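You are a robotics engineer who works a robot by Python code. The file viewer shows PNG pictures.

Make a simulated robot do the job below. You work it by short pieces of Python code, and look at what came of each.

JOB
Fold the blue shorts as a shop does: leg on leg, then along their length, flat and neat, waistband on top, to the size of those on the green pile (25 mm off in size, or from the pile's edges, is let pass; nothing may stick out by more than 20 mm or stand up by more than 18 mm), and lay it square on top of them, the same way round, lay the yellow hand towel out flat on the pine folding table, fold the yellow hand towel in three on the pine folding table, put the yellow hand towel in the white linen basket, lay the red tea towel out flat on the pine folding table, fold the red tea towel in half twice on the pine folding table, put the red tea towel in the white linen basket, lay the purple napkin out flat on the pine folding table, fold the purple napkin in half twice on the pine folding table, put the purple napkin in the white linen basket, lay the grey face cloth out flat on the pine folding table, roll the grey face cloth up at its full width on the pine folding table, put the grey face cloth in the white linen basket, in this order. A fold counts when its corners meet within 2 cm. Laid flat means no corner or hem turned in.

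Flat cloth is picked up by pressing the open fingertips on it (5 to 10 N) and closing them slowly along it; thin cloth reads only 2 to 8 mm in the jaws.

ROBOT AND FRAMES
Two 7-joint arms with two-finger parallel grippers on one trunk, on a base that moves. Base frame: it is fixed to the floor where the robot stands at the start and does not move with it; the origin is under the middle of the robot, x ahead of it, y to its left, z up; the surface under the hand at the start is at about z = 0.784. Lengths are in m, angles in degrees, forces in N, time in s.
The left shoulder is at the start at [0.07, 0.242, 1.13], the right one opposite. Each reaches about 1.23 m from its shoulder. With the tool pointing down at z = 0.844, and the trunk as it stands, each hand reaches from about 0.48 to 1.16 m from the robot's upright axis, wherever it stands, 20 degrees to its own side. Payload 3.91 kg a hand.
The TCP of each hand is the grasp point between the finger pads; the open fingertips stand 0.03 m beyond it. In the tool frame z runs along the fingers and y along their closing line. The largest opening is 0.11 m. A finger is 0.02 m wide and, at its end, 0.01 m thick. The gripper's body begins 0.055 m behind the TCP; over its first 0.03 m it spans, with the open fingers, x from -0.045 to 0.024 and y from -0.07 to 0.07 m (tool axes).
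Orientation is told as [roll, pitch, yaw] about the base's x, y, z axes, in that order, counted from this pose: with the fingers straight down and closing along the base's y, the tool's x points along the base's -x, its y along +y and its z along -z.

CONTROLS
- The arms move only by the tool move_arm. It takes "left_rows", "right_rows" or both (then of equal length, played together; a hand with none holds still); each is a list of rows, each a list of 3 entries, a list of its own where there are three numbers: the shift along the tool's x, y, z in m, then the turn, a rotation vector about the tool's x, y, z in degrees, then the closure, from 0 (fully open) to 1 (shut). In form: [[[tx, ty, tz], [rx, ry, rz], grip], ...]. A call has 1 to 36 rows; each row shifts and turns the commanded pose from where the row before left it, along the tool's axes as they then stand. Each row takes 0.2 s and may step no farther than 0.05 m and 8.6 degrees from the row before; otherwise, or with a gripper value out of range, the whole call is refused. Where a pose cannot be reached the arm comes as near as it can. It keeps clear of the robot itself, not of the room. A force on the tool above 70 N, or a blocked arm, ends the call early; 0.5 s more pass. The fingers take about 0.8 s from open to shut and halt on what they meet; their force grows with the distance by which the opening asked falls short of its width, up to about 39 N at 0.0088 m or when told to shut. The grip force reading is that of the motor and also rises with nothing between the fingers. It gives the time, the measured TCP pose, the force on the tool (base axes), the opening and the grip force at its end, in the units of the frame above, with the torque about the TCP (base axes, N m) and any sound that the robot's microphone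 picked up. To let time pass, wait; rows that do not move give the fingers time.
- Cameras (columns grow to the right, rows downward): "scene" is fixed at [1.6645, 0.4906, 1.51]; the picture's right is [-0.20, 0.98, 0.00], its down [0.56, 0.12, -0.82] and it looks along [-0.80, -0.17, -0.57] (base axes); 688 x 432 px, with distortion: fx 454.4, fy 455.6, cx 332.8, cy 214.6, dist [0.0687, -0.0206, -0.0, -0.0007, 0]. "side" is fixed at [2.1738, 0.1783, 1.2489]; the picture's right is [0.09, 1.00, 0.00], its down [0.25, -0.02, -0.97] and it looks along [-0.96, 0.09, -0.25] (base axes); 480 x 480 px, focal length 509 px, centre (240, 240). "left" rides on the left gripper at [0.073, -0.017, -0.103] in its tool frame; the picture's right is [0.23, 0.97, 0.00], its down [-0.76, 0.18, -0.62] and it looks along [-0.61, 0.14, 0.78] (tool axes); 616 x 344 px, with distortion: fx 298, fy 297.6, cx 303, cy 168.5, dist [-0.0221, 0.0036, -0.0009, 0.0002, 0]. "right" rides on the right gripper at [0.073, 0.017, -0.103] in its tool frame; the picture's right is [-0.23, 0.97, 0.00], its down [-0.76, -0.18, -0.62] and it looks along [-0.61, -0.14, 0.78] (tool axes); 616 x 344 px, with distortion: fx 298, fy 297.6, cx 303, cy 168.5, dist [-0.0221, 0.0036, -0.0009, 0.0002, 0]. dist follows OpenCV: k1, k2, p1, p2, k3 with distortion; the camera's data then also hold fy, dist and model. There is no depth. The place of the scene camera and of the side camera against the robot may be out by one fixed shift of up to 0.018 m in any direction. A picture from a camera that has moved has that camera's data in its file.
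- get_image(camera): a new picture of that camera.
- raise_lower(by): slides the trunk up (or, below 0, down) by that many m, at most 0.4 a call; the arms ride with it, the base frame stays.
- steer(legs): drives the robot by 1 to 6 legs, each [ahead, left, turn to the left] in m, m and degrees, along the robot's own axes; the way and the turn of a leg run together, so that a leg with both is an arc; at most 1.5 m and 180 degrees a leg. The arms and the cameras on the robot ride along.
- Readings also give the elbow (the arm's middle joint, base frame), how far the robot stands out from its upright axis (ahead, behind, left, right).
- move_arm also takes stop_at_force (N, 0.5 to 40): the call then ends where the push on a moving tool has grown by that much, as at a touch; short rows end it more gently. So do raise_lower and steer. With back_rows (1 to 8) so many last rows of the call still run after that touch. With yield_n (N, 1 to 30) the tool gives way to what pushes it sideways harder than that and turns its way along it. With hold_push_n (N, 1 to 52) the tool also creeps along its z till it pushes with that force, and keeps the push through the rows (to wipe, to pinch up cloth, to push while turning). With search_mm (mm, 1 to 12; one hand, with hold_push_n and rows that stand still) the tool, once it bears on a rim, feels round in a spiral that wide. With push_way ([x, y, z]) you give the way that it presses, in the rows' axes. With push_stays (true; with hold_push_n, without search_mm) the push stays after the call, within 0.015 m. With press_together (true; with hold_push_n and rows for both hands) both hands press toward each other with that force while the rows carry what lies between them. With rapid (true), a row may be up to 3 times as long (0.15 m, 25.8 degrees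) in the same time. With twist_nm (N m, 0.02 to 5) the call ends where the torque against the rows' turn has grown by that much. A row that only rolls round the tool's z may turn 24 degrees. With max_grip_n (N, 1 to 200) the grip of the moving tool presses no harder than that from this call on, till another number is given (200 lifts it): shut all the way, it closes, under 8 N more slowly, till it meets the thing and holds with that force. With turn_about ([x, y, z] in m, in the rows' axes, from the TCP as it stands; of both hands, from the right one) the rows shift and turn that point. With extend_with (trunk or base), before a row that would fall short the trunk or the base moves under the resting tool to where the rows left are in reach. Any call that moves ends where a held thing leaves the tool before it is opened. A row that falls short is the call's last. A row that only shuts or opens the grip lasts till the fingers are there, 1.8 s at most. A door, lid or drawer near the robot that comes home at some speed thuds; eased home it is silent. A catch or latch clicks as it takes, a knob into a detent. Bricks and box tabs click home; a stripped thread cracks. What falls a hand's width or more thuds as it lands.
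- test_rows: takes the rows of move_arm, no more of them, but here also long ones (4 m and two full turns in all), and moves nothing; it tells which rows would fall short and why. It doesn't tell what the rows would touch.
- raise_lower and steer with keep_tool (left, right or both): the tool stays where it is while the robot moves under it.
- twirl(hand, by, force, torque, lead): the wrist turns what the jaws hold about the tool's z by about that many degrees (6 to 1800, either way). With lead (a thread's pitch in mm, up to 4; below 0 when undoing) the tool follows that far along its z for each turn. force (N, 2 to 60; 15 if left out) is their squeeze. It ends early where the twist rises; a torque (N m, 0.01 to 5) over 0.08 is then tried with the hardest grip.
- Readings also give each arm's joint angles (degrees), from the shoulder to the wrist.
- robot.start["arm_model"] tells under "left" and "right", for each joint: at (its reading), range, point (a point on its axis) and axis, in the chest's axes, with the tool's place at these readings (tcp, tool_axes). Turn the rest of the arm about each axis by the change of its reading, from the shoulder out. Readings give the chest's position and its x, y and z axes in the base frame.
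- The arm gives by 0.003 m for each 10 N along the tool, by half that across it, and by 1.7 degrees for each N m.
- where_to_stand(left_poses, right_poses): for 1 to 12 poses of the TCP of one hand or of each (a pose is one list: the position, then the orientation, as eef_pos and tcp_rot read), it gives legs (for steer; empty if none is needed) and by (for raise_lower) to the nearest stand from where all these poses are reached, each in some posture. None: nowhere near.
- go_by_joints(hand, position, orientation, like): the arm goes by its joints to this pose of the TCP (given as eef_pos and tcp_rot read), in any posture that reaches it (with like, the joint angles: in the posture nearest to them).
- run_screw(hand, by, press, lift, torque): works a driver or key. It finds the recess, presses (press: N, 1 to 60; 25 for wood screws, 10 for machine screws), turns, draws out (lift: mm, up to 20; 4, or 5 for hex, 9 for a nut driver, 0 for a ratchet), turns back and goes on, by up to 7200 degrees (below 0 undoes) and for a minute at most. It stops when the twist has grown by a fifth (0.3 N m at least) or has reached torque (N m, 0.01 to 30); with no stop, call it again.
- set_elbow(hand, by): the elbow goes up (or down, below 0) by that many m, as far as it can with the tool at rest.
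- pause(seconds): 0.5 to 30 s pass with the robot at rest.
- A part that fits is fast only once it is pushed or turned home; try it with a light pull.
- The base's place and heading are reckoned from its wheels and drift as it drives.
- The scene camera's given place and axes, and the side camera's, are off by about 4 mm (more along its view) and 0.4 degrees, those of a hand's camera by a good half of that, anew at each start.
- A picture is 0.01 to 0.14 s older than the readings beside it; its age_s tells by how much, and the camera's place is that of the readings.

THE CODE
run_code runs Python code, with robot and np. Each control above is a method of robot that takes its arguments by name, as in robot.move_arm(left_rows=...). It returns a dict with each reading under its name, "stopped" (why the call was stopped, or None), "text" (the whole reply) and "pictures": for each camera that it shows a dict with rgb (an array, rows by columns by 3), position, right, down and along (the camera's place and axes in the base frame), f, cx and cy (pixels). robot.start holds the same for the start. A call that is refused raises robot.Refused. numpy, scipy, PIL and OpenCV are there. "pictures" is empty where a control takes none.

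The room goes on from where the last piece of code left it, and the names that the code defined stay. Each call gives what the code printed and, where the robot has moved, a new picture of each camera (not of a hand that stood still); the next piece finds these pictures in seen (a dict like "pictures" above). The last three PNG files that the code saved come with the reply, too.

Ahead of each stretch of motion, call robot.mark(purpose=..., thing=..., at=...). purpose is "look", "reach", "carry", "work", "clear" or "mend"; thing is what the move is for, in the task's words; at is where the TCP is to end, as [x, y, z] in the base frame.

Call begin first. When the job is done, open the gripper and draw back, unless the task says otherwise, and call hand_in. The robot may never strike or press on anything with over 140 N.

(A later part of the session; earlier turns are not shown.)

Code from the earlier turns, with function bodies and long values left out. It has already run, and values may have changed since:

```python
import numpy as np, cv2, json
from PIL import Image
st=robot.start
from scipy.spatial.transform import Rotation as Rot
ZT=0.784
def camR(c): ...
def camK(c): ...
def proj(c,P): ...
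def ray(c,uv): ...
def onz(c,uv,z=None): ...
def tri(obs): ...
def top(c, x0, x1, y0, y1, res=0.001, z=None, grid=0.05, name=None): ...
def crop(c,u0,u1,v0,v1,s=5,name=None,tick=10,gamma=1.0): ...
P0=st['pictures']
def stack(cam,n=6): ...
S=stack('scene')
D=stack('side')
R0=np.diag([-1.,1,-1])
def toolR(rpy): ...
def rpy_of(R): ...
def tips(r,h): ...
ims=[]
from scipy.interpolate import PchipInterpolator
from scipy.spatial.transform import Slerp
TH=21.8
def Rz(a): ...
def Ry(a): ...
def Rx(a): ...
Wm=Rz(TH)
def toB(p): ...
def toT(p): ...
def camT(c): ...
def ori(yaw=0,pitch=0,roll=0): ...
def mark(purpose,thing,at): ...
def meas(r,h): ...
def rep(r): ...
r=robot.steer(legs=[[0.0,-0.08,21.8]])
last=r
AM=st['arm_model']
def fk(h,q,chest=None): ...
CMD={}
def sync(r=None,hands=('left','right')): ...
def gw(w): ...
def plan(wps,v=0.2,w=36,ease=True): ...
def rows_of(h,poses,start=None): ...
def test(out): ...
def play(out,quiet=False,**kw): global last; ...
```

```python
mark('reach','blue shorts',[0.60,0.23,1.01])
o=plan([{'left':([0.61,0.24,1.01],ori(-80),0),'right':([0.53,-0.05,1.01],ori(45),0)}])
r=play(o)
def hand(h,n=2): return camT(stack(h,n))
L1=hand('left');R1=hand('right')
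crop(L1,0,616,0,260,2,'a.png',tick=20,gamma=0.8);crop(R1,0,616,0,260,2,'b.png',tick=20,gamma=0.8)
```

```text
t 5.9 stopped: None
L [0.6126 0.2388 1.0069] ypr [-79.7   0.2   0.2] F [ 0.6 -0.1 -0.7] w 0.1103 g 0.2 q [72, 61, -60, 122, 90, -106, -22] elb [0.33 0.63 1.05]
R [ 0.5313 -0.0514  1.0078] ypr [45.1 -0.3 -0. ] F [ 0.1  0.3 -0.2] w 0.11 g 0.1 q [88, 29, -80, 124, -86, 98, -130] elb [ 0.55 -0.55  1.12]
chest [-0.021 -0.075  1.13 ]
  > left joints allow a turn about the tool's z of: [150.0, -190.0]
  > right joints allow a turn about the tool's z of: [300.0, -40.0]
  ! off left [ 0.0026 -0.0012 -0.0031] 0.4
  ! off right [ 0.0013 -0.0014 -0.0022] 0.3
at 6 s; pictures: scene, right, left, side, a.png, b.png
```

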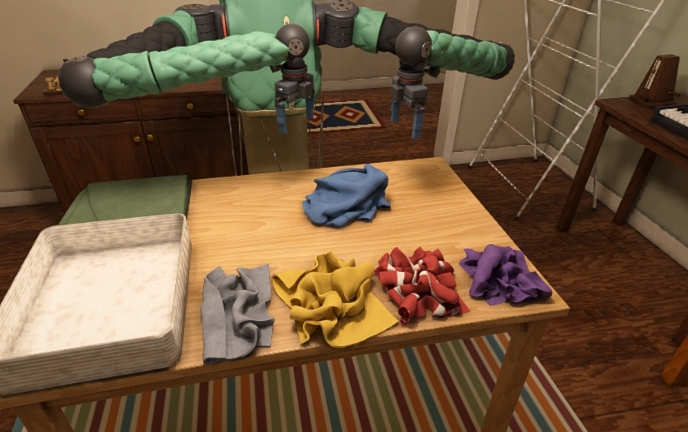

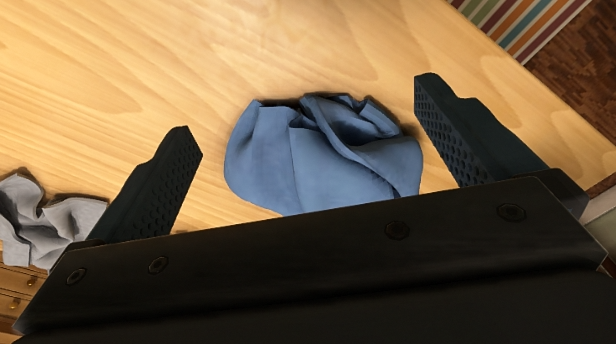

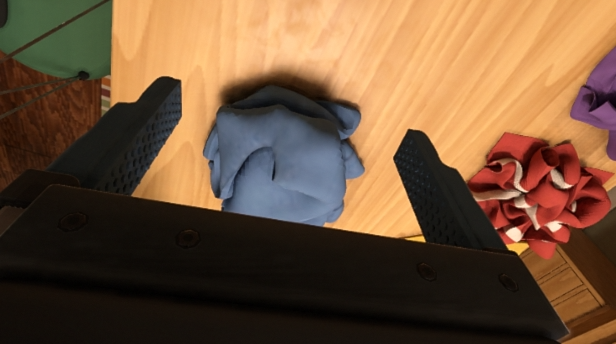

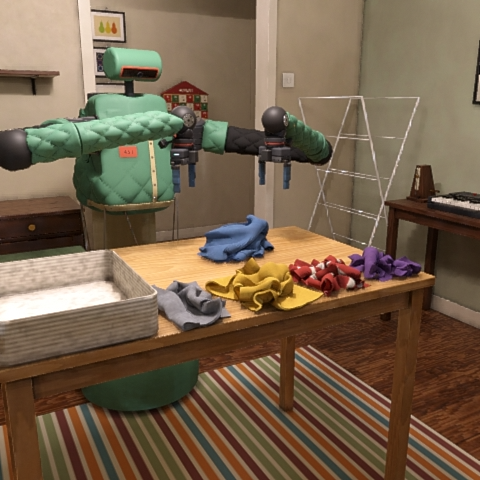

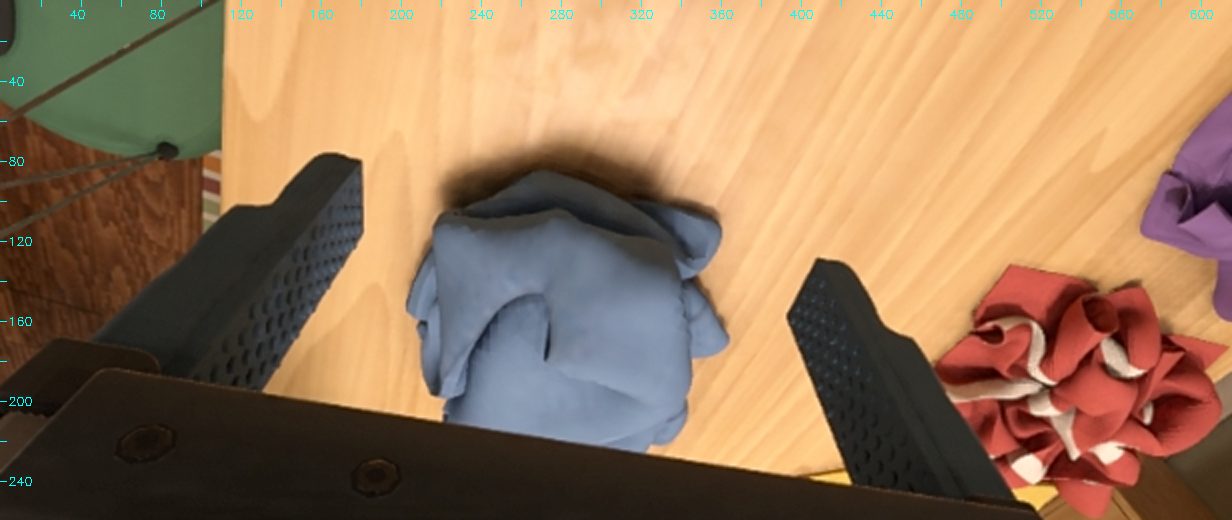

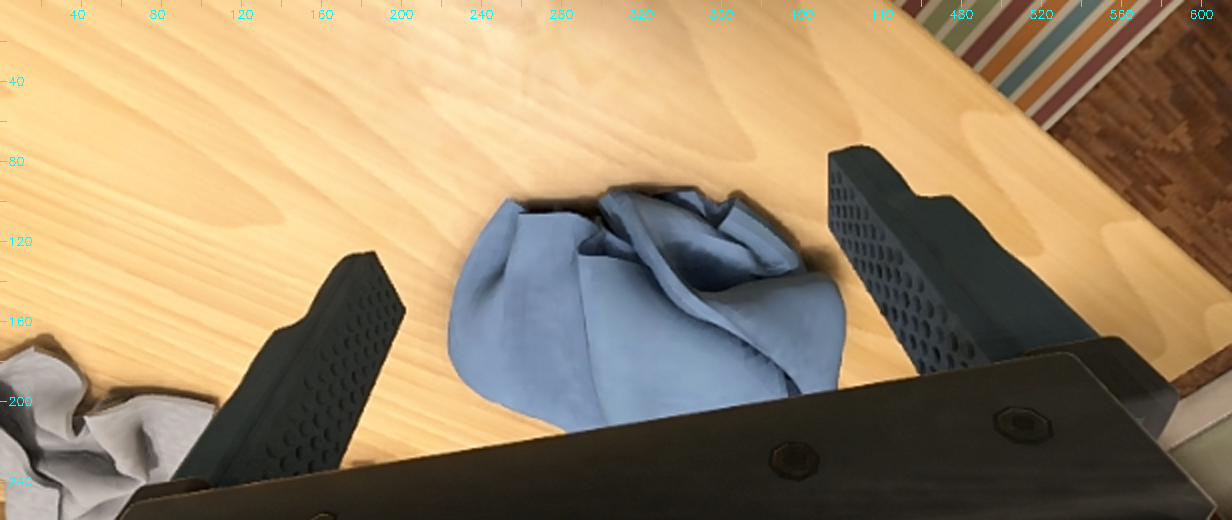

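```python
r=robot.get_image(camera='left'); print(r.keys()); 
L1=hand('left',4);R1=hand('right',4)
print(L1['position'],R1['position'])
def enh(im,lo=None,hi=None):
    lab=cv2.cvtColor(im,cv2.COLOR_RGB2LAB); lab[...,0]=cv2.createCLAHE(3.0,(3,3)).apply(lab[...,0]); return cv2.cvtColor(lab,cv2.COLOR_LAB2RGB)
def cropE(c,u0,u1,v0,v1,s,name=None,tick=10):
    d=dict(c); d['rgb']=c['rgb'].copy(); d['rgb'][v0:v1,u0:u1]=enh(np.ascontiguousarray(c['rgb'][v0:v1,u0:u1])); return crop(d,u0,u1,v0,v1,s,name,tick)
cropE(L1,195,375,75,235,6,'a.png');cropE(R1,215,430,85,225,6,'b.png')
```

```text
dict_keys(['stopped', 'text', 'taken', 'pictures'])
[0.58034608 0.30735863 1.1102    ] [ 0.46916152 -0.09125772  1.1083    ]
at 6 s; pictures: a.png, b.png
```

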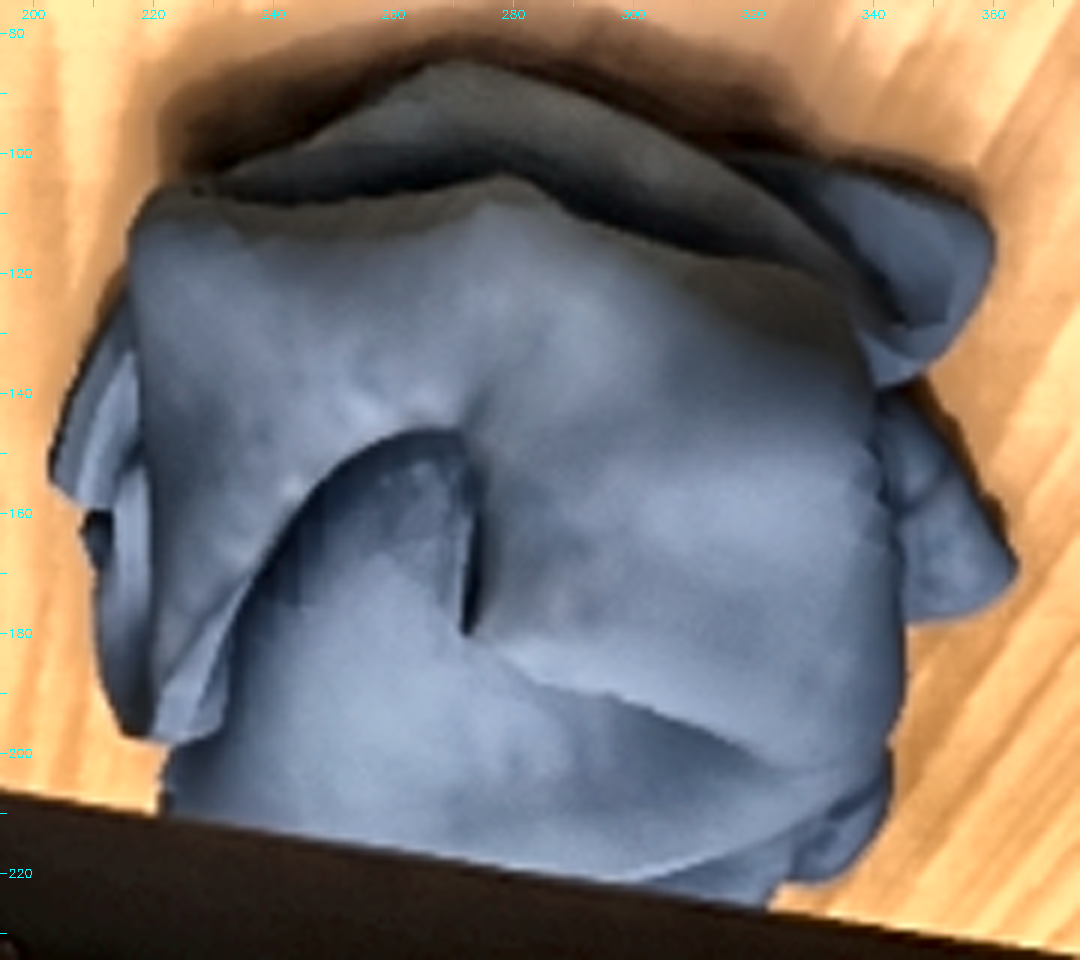

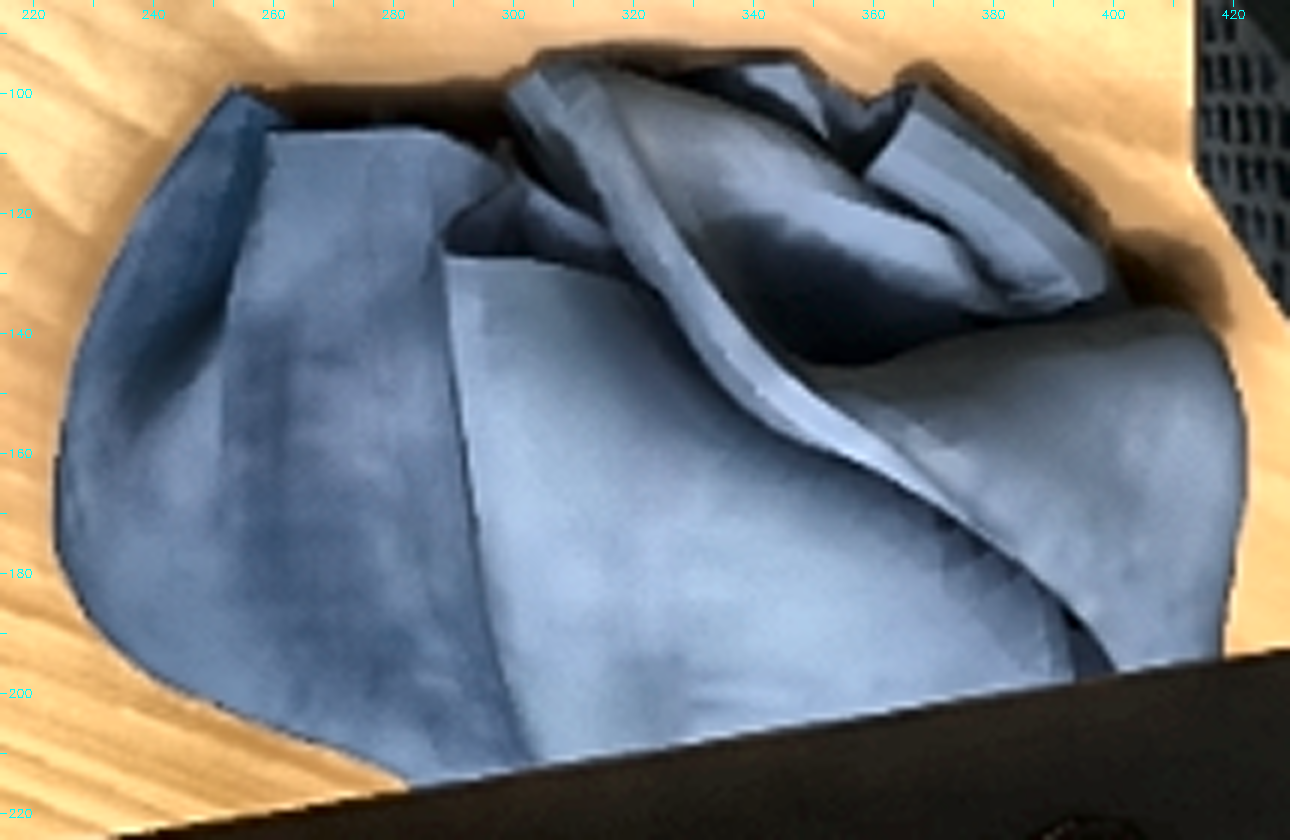

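```python
S1=camT(stack('scene',4)); D1=camT(stack('side',4)); ST1=last
CAL={'scene':np.zeros(6),'side':np.zeros(6)}
def adj(c,x):
    d=dict(c); Rr=Rot.from_rotvec(x[3:]).as_matrix(); d['position']=c['position']+x[:3]
    for k in('right','down','along'): d[k]=Rr@c[k]
    return d
def fixed(name,n=3): return adj(camT(stack(name,n)),CAL[name])
def tipsT(r,h): return [toT(t) for t in tips(r,h)]
def tipview(cs,r,name='a.png',hands=('right','left')):
    ims=[]
    for c in cs:
        row=[]
        for h in hands:
            p,R=meas(r,h); w=r[h+'_grip_width']/2
            for s in(-1,1):
                T=p+R@np.array([0,s*(w+0.005),0.03]); uv=proj(c,T); u0,v0=int(uv[0])-15,int(uv[1])-22
                im=crop(c,u0,u0+30,v0,v0+34,10,tick=5,gamma=0.6)
                Q=np.array([[T+R@np.array([a*0.01,b*0.005,-z]) for a,b in((-1,-1),(-1,1),(1,1),(1,-1))] for z in(0,0.025)])
                q=((proj(c,Q)-[u0,v0]+.5)*10).astype(np.int32)
                cv2.polylines(im,[q[0]],True,(255,0,0),1)
                for i in range(4): cv2.line(im,tuple(map(int,q[0,i])),tuple(map(int,q[1,i])),(255,0,0),1)
                row.append(im); print(h,s,T.round(3),uv.round(1))
        ims.append(np.hstack(row))
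    Image.fromarray(np.vstack(ims)).save(name)
tipview([S1,D1],ST1)
tipview([camT(S),camT(D)],st,'b.png')
```

```text
right -1 [ 0.574 -0.094  0.978] [283.4 134.2]
right 1 [ 0.489 -0.009  0.978] [309.9 119.7]
left -1 [0.553 0.228 0.977] [394.8 123. ]
left 1 [0.672 0.25  0.977] [415.3 140.1]
right -1 [ 0.574 -0.094  0.978] [176.1 195.3]
right 1 [ 0.489 -0.009  0.978] [191.  189.6]
left -1 [0.553 0.228 0.977] [261.5 187.6]
left 1 [0.672 0.25  0.977] [284.8 191.9]
right -1 [ 0.529 -0.379  1.032] [171.6 115.4]
right 1 [ 0.573 -0.268  1.032] [214.8 119.6]
left -1 [0.76  0.261 1.055] [435.1 125.8]
left 1 [0.805 0.373 1.055] [487.2 129.9]
right -1 [ 0.529 -0.379  1.032] [ 79.1 182.4]
right 1 [ 0.573 -0.268  1.032] [120.2 181.9]
left -1 [0.76  0.261 1.055] [303.5 170.9]
left 1 [0.805 0.373 1.055] [341.2 170.6]
at 6 s; pictures: a.png, b.png
```

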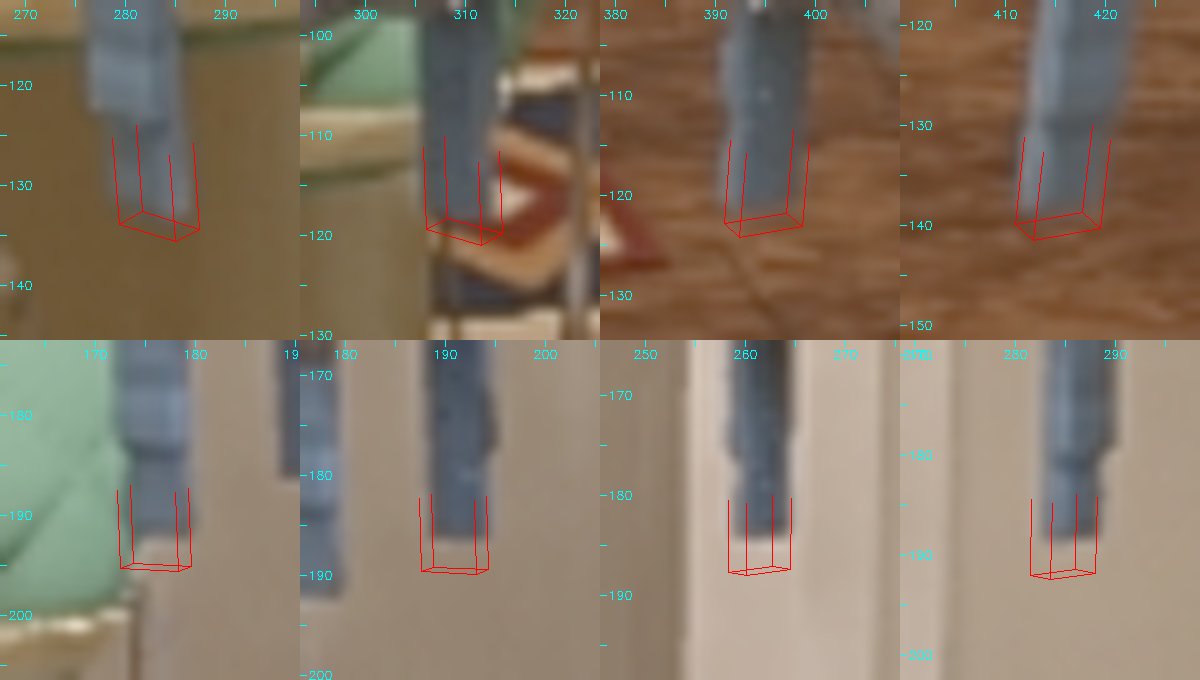

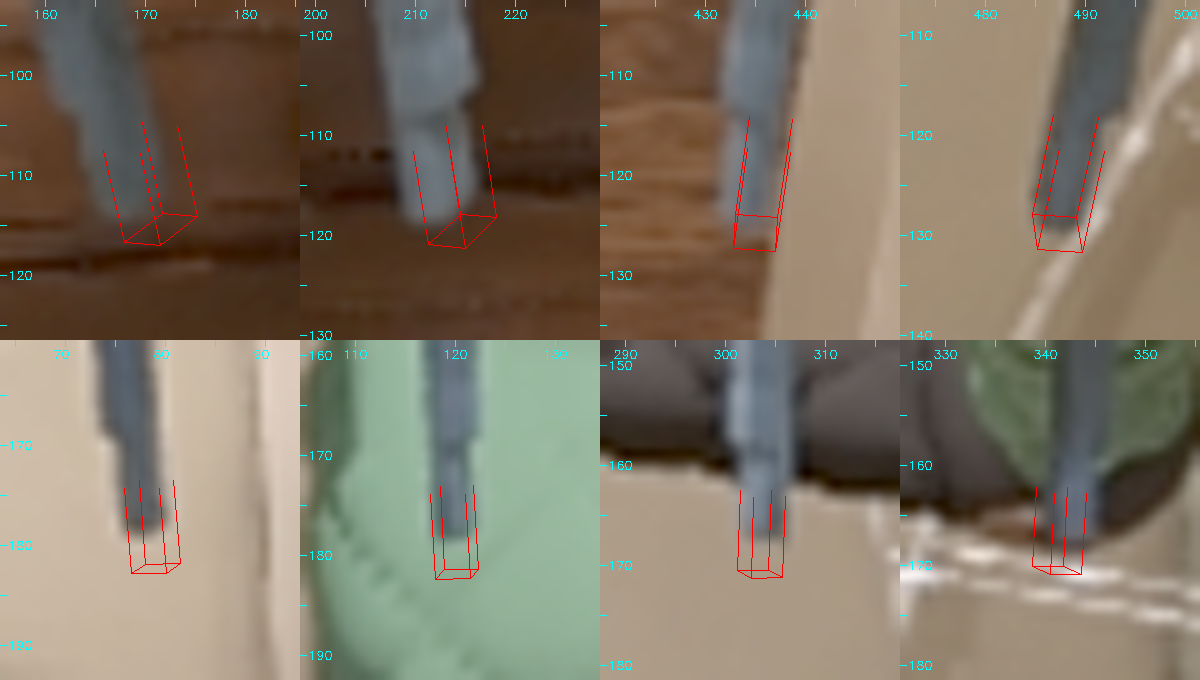

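```python
from scipy.optimize import least_squares
RAW={'scene':camT(S),'side':camT(D)}
OBS=[] # (cam, P, uv, sigma, startflag)
def addtips(r,res,flag=0,sig=0.5,hands=('right','left'),base=None):
    for cam,rs in res.items():
        c=RAW[cam] if base is None else adj(RAW[cam],base[cam]); i=0
        for h in hands:
            for T in tipsT(r,h):
                if rs[i] is not None: OBS.append((cam,T,proj(c,T)+rs[i],sig,flag))
                i+=1
addtips(ST1,{'scene':[(-1.3,-1.8),(-0.8,-1.7),(-0.5,-2.0),(-0.4,-1.8)],'side':[(0.7,-3.3),(0.5,-3.4),(0.5,-3.7),(1.3,-3.8)]})
addtips(st,{'scene':[(-3.7,-2.0),(-2.9,-2.0),(-1.0,-1.7),(0,-1.7)],'side':[(-0.9,-4.0),(-0.3,-4.0),(0.5,-3.7),(1.8,-2.8)]},flag=1)
a=np.hstack([crop(S,553,583,295,325,10,tick=5),crop(S,427,457,143,173,10,tick=5),crop(D,418,448,260,290,10,tick=5),crop(D,281,311,211,241,10,tick=5)])
b=np.hstack([crop(S,72,102,168,198,10,tick=5,gamma=.7),crop(S,172,202,160,190,10,tick=5,gamma=.7),crop(P0['right'],52,82,95,125,10,tick=5),crop(P0['right'],330,360,135,165,10,tick=5)])
Image.fromarray(np.vstack([a,b])).save('a.png')
```

```text
at 6 s; pictures: a.png
```

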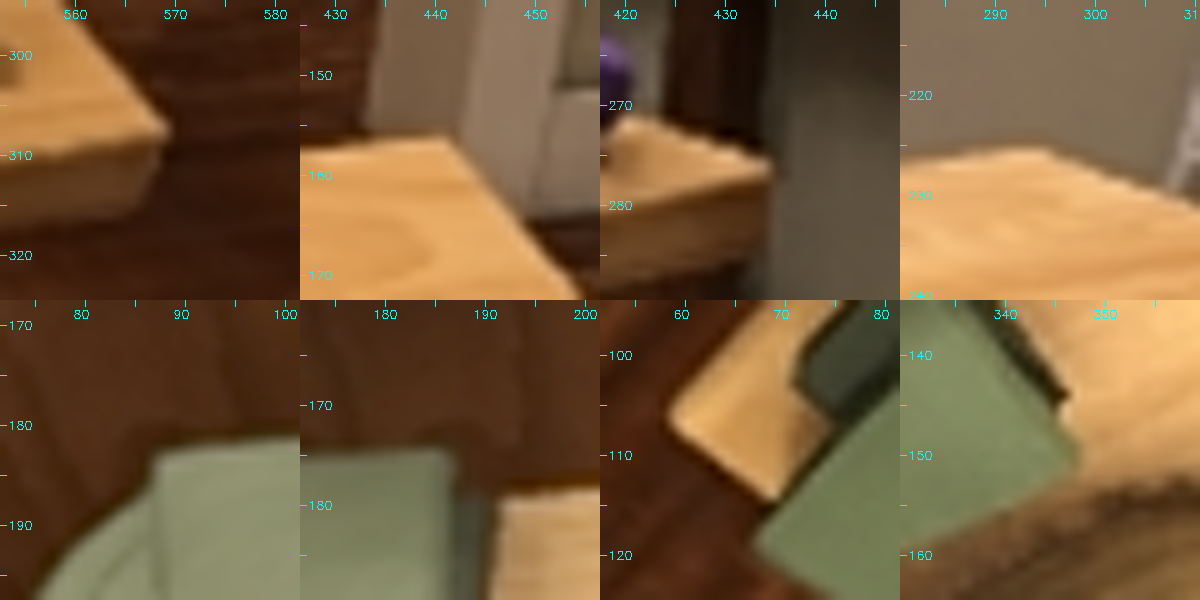

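```python
PAIRS=[((569.8,307.6),(435.6,276.4)),((441.2,156.2),(295,225.2))]
def solvecal():
    def f(x):
        com=x[:3]; xs={'scene':x[3:9].copy(),'side':x[9:15].copy()}; dr=x[15:18]
        res=list(com/0.01)+list(dr/[0.003,0.003,0.003])
        cs={}
        for k in xs:
            res+=list(xs[k][:3]/0.003)+list(xs[k][3:]/0.005); xs[k][:3]+=com; cs[k]=adj(RAW[k],xs[k])
        for cam,P,uv,sig,flag in OBS:
            if flag: P=Rz(np.degrees(dr[2]))@P+[dr[0],dr[1],0]
            res+=list((proj(cs[cam],P)-uv)/sig)
        for a,b in PAIRS:
            P=onz(cs['scene'],[a]); res+=list((proj(cs['side'],P)-b)/0.6)
        f.xs=xs; f.dr=dr
        return np.array(res)
    s=least_squares(f,np.zeros(18),x_scale=0.003); rr=f(s.x)
    print('rms',np.sqrt(np.mean(rr**2)).round(2),{k:(v[:3].round(4),np.degrees(v[3:]).round(2)) for k,v in f.xs.items()},f.dr.round(4))
    CAL.update(f.xs); return rr
rr=solvecal(); print(rr[18:].round(1))
Sc=adj(S1,CAL['scene']); Dc=adj(D1,CAL['side'])
for a,b in PAIRS: print(onz(Sc,[a]).round(4))
RS=camT(P0['right'])
print('green near right',tri([(Sc,(86.8,183.3)),(RS,(66.8,119))]))
print('table near right',onz(RS,[(58,106)]))
a=top(Sc,0.4,1.0,-0.3,0.5,res=0.001,grid=0.05);b=top(L1,0.4,1.0,-0.3,0.5);c=top(R1,0.4,1.0,-0.3,0.5)
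Image.fromarray(np.vstack([np.hstack([a,b]),np.hstack([c,c*0])])).save('a.png')
```

```text
rms 0.49 {'scene': (array([-0.0071,  0.0009, -0.0065]), array([ 0.04, -0.1 , -0.12])), 'side': (array([-0.008 ,  0.0024, -0.0067]), array([ 0.  , -0.23,  0.07]))} [ 0.0012 -0.0014 -0.0014]
[-0.2 -0.2 -0.7 -0.5 -0.   0.2  0.2 -0.1 -0.3 -0.6  0.3 -0.2  1.1  0.7
 -0.2  0.9  0.6  0.1 -0.2  0.2  0.3 -0.1 -0.7 -0.   0.3  0.1 -0.3  0.3
  1.1  0.5 -0.8 -1.1 -0.2 -0.4 -1.   0. ]
[1.1326 0.4539 0.784 ]
[0.4356 0.4424 0.784 ]
green near right (array([ 0.46775909, -0.65437542,  0.81175974]), [[0.2, 0.1], [-0.3, 0.2]])
table near right [ 0.44763578 -0.67314095  0.784     ]
at 6 s; pictures: a.png
```

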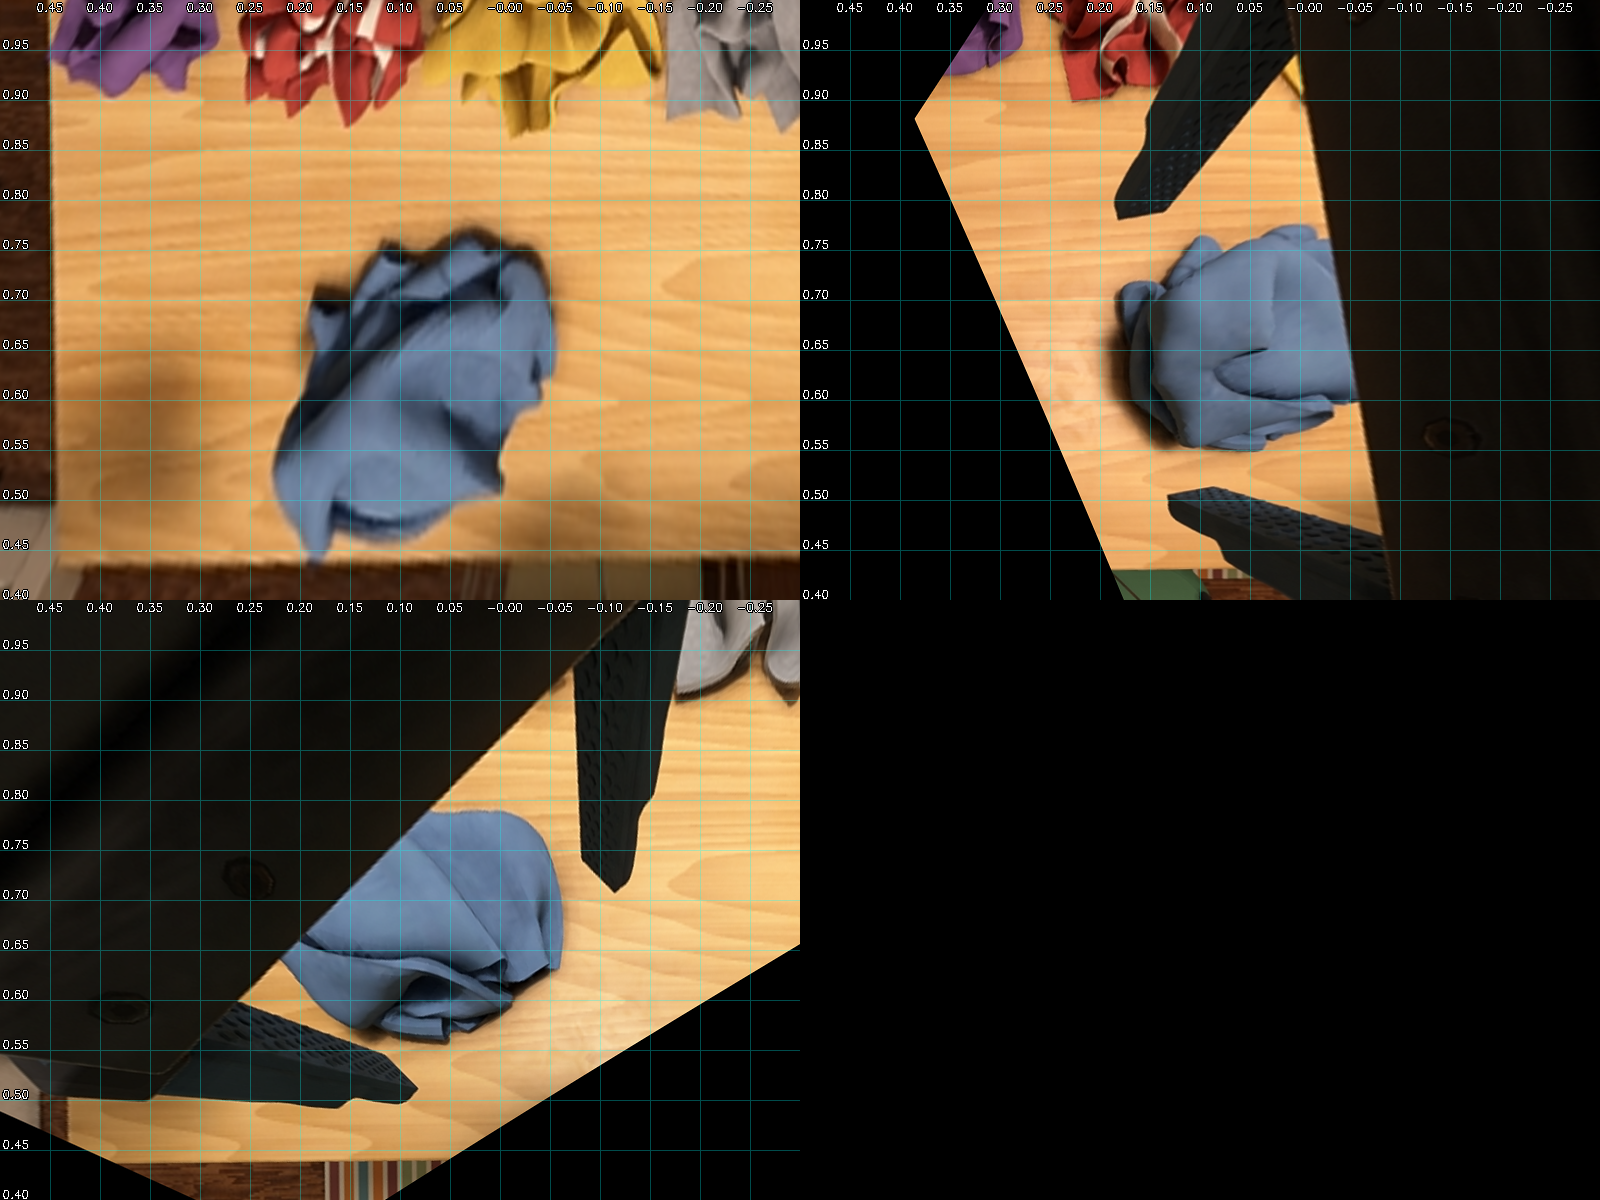

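```python
a=top(RS,0.42,0.80,-0.72,-0.32,res=0.0005,z=0.812,grid=0.02);b=top(Sc,0.42,0.80,-0.72,-0.32,res=0.0005,z=0.812,grid=0.02)
Image.fromarray(np.hstack([a,b])).save('a.png')
print(onz(Sc,[(86.8,183.3),(186.7,174.5)],0.812).round(4))
print(onz(RS,[(66.8,119),(347.5,150.5),(250,204),(208,185),(184,202)],0.812).round(4))
```

```text
[[ 0.4675 -0.6548  0.812 ]
 [ 0.4629 -0.3804  0.812 ]]
[[ 0.4679 -0.6534  0.812 ]
 [ 0.7303 -0.3689  0.812 ]
 [ 0.7325 -0.557   0.812 ]
 [ 0.662  -0.5835  0.812 ]
 [ 0.6658 -0.6446  0.812 ]]
at 6 s; pictures: a.png
```

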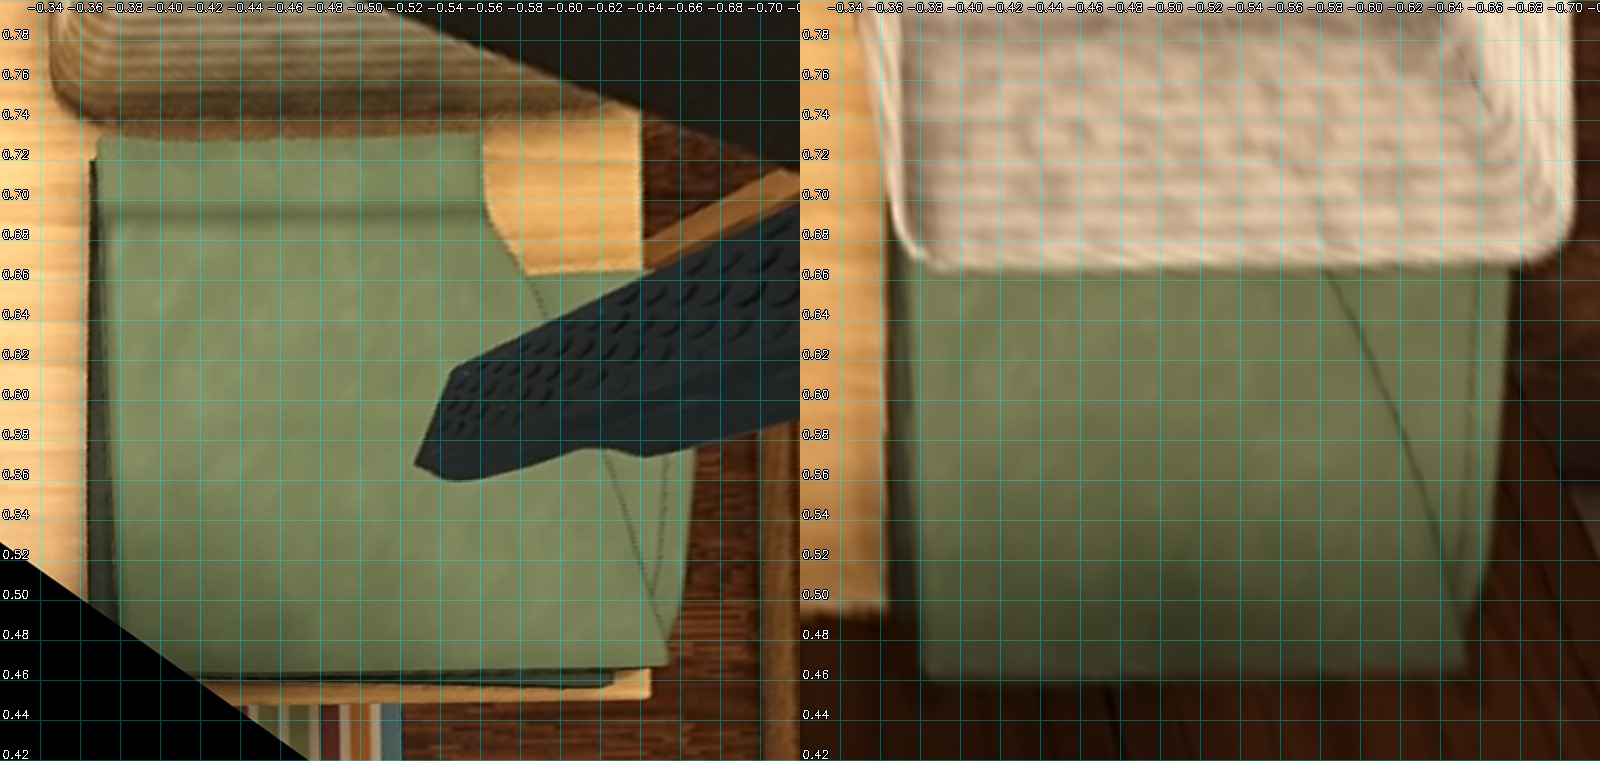

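```python
print('lobe3 corner',tri([(Sc,(390,207)),(Dc,(273,247.5))]))
print('lobe3 corner',tri([(Sc,(390,207)),(Dc,(273,247.5)),(L1,(357,110))]))
print('lobe3 top',tri([(Sc,(384.5,204.5)),(Dc,(269,245.7)),(L1,(359,120))]))
print('lobe2',tri([(Sc,(369,218.5)),(Dc,(261,254)),(L1,(364,169))]))
print('peak',tri([(Sc,(366,164)),(Dc,(249,215)),(L1,(220,110))]))
a=top(L1,0.62,0.80,-0.06,0.22,res=0.00035,z=0.80,grid=0.02);b=top(Sc,0.62,0.80,-0.06,0.22,res=0.00035,z=0.80,grid=0.02)
Image.fromarray(np.vstack([enh(a),enh(b)])).save('a.png')
cropE(Sc,320,400,185,235,14,'b.png',tick=5)
```

```text
lobe3 corner (array([0.71140912, 0.18239224, 0.79393842]), [[-0.5, -0.4], [0.5, 0.3]])
lobe3 corner (array([0.70634608, 0.18376   , 0.79170139]), [[-0.6, -0.8], [0.1, 0.5], [1.5, -0.7]])
lobe3 top (array([0.70850746, 0.1705093 , 0.8004954 ]), [[0.7, -0.0], [0.9, 0.4], [-3.4, 2.7]])
lobe2 (array([0.75713871, 0.11082404, 0.79460181]), [[-0.5, -0.1], [0.2, -0.0], [0.4, -0.5]])
peak (array([0.56665206, 0.15862299, 0.86543216]), [[3.8, -3.8], [-2.7, 3.4], [4.1, 4.8]])
at 6 s; pictures: a.png, b.png
```

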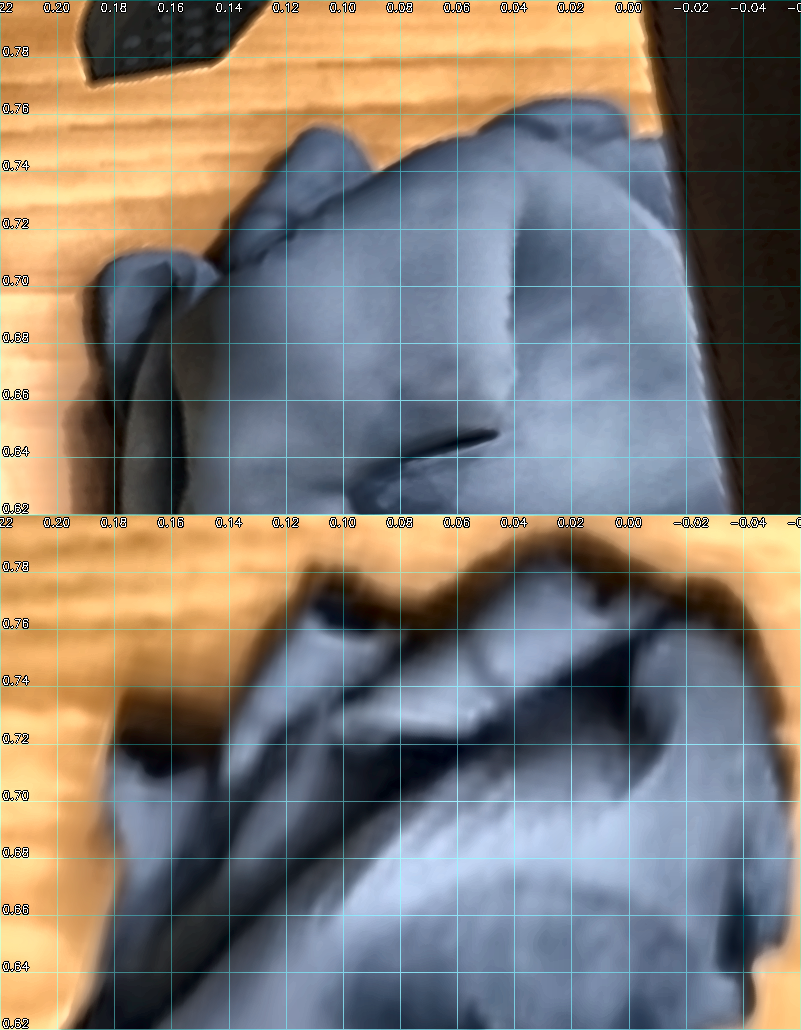

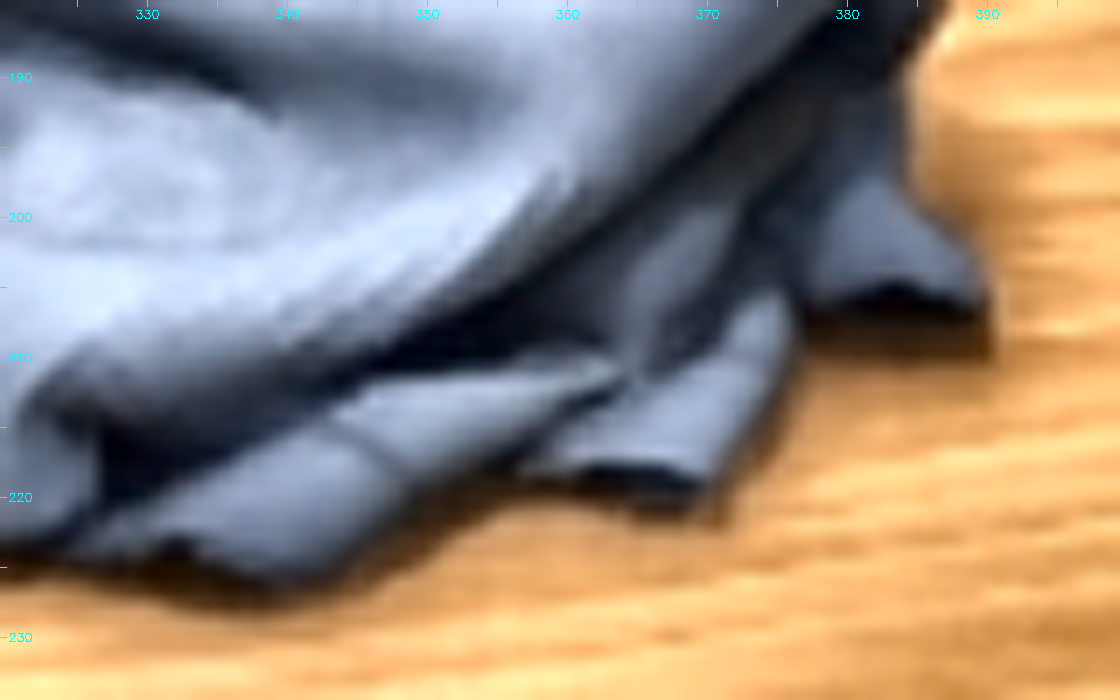

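```python
def epi(ca,uvs,cb,box,s=8,name='a.png',zs=np.arange(0.79,0.90,0.01)):
    u0,u1,v0,v1=box; im=cropE(cb,u0,u1,v0,v1,s)
    for uv in uvs:
        Ps=np.array([onz(ca,[uv],z) for z in zs]); q=((proj(cb,Ps)-[u0,v0]+.5)*s)
        for z,p,P in zip(zs,q,Ps):
            if np.isfinite(p).all():
                cv2.circle(im,(int(p[0]),int(p[1])),2,(255,0,0),-1); cv2.putText(im,'%d'%round(z*100),(int(p[0])+2,int(p[1])-3),0,0.35,(255,255,0),1)
    Image.fromarray(im).save(name)
epi(Sc,[(384,182),(378,187),(370,194),(362,200),(382,198),(383,191)],L1,(250,375,75,200))
for uv in [(384,182),(378,187),(370,194),(362,200)]: print([onz(Sc,[uv],z).round(3).tolist() for z in(0.83,0.85,0.87)])
```

```text
[[0.638, 0.185, 0.83], [0.67, 0.174, 0.85], [0.702, 0.164, 0.87]]
[[0.661, 0.161, 0.83], [0.693, 0.151, 0.85], [0.724, 0.141, 0.87]]
[[0.693, 0.129, 0.83], [0.724, 0.121, 0.85], [0.754, 0.112, 0.87]]
[[0.719, 0.101, 0.83], [0.749, 0.093, 0.85], [0.778, 0.085, 0.87]]
at 6 s; pictures: a.png
```

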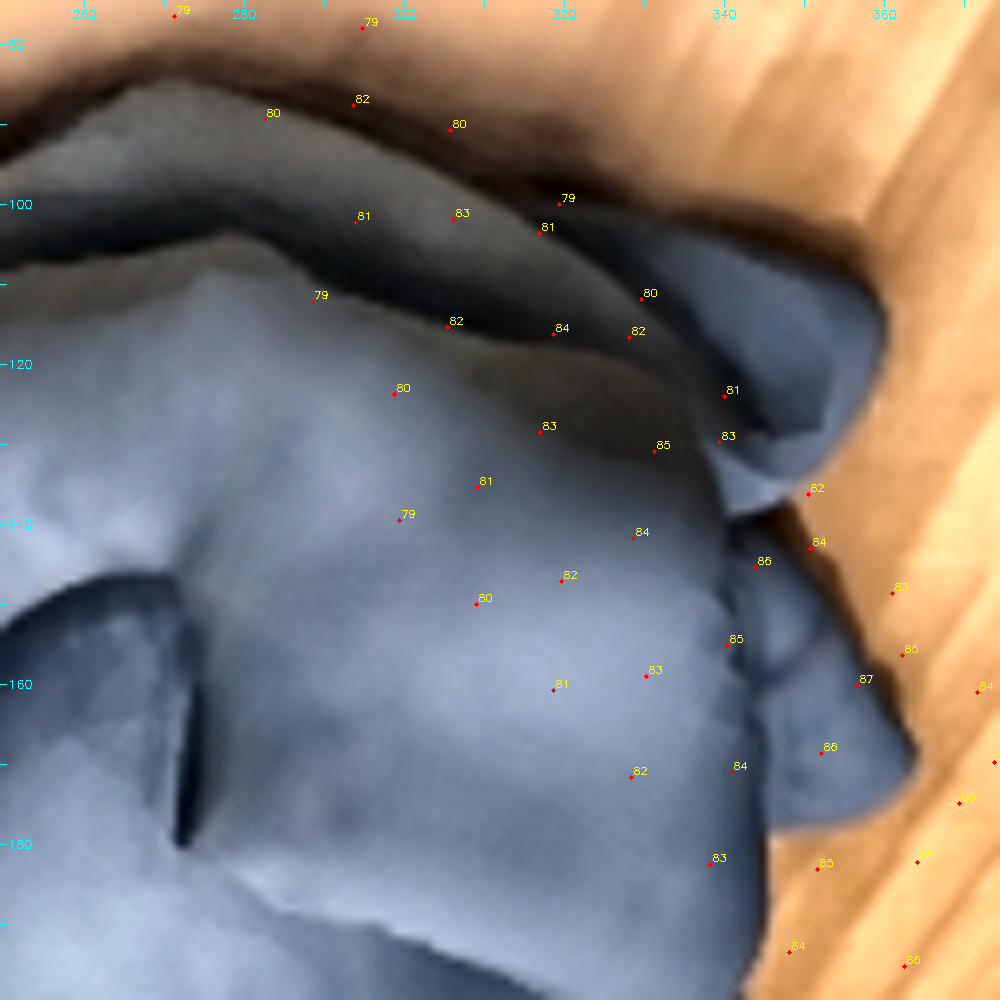

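```python
def tcp(tip,R): return np.array(tip,float)-0.03*R[:,2]
Rg=ori(10,20); tipg=np.array([0.699,0.168,ZT+0.004])
pg=tcp(tipg,Rg)
o=plan([{'left':(pg-0.08*Rg[:,2],Rg,gw(0.047))},{'left':(pg,Rg,None)},{'left':(pg+[0.02,0.03,0.15],ori(10,0),None)},{'left':([0.68,0.2,1.30],ori(0,-45),None)}])
print(test(o))
```

```text
every row is in reach
at 6 s; pictures: scene, side
```

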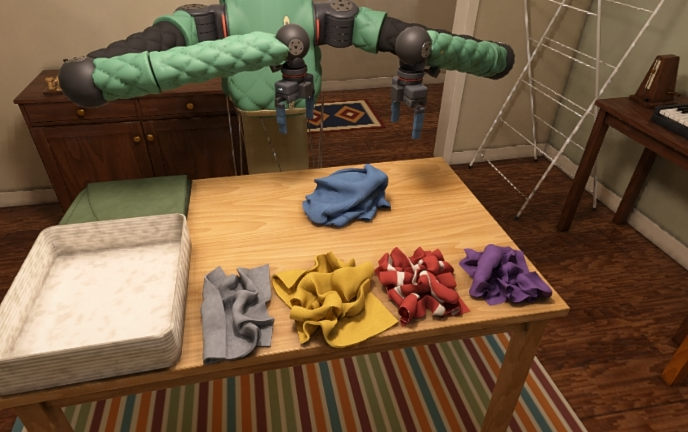

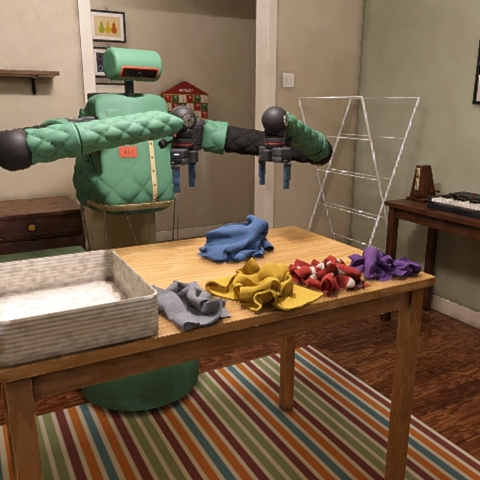

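```python
sync()
mark('reach','blue shorts',pg)
o=plan([{'left':(pg-0.06*Rg[:,2],Rg,gw(0.047))}])
r=play(o)
L2=hand('left',2); S2=fixed('scene'); D2=fixed('side')
im=cropE(L2,150,450,20,220,4)
for P in [(0.706,0.184,0.792),(0.7085,0.1705,0.80)]+[tipg+Rg@np.array([a*0.01,b*0.0235,0]) for a in(-1,1) for b in(-1,1)]:
    q=(proj(L2,P)-[150,20]+.5)*4; cv2.circle(im,(int(q[0]),int(q[1])),3,(255,0,0),-1)
Image.fromarray(im).save('a.png')
tipview([S2,D2],r,'b.png')
```

```text
t 9.4 stopped: None
L [0.7287 0.1728 0.8742] ypr [ 9.6 20.2 -0.4] F [ 0.6 -0.   0.6] w 0.0471 g 0.0 q [75, 47, -78, 97, 98, -103, 60] elb [0.44 0.53 1.03]
R [ 0.5317 -0.0509  1.0081] ypr [45.1 -0.3 -0. ] F [ 0.7 -0.1 -0.5] w 0.11 g 0.1 q [88, 29, -80, 124, -86, 98, -130] elb [ 0.55 -0.55  1.12]
chest [-0.021 -0.077  1.131]
  > left joints allow a turn about the tool's z of: [230.0, -110.0]
right -1 [ 0.574 -0.093  0.978] [282.2 132.2]
right 1 [ 0.489 -0.008  0.978] [308.9 117.7]
left -1 [0.723 0.143 0.846] [377.9 194.4]
left 1 [0.714 0.199 0.846] [397.  190.6]
right -1 [ 0.574 -0.093  0.978] [176.8 191.6]
right 1 [ 0.489 -0.008  0.978] [191.8 186. ]
left -1 [0.723 0.143 0.846] [265.  234.3]
left 1 [0.714 0.199 0.846] [278.6 231.9]
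at 10 s; pictures: scene, left, side, a.png, b.png
```

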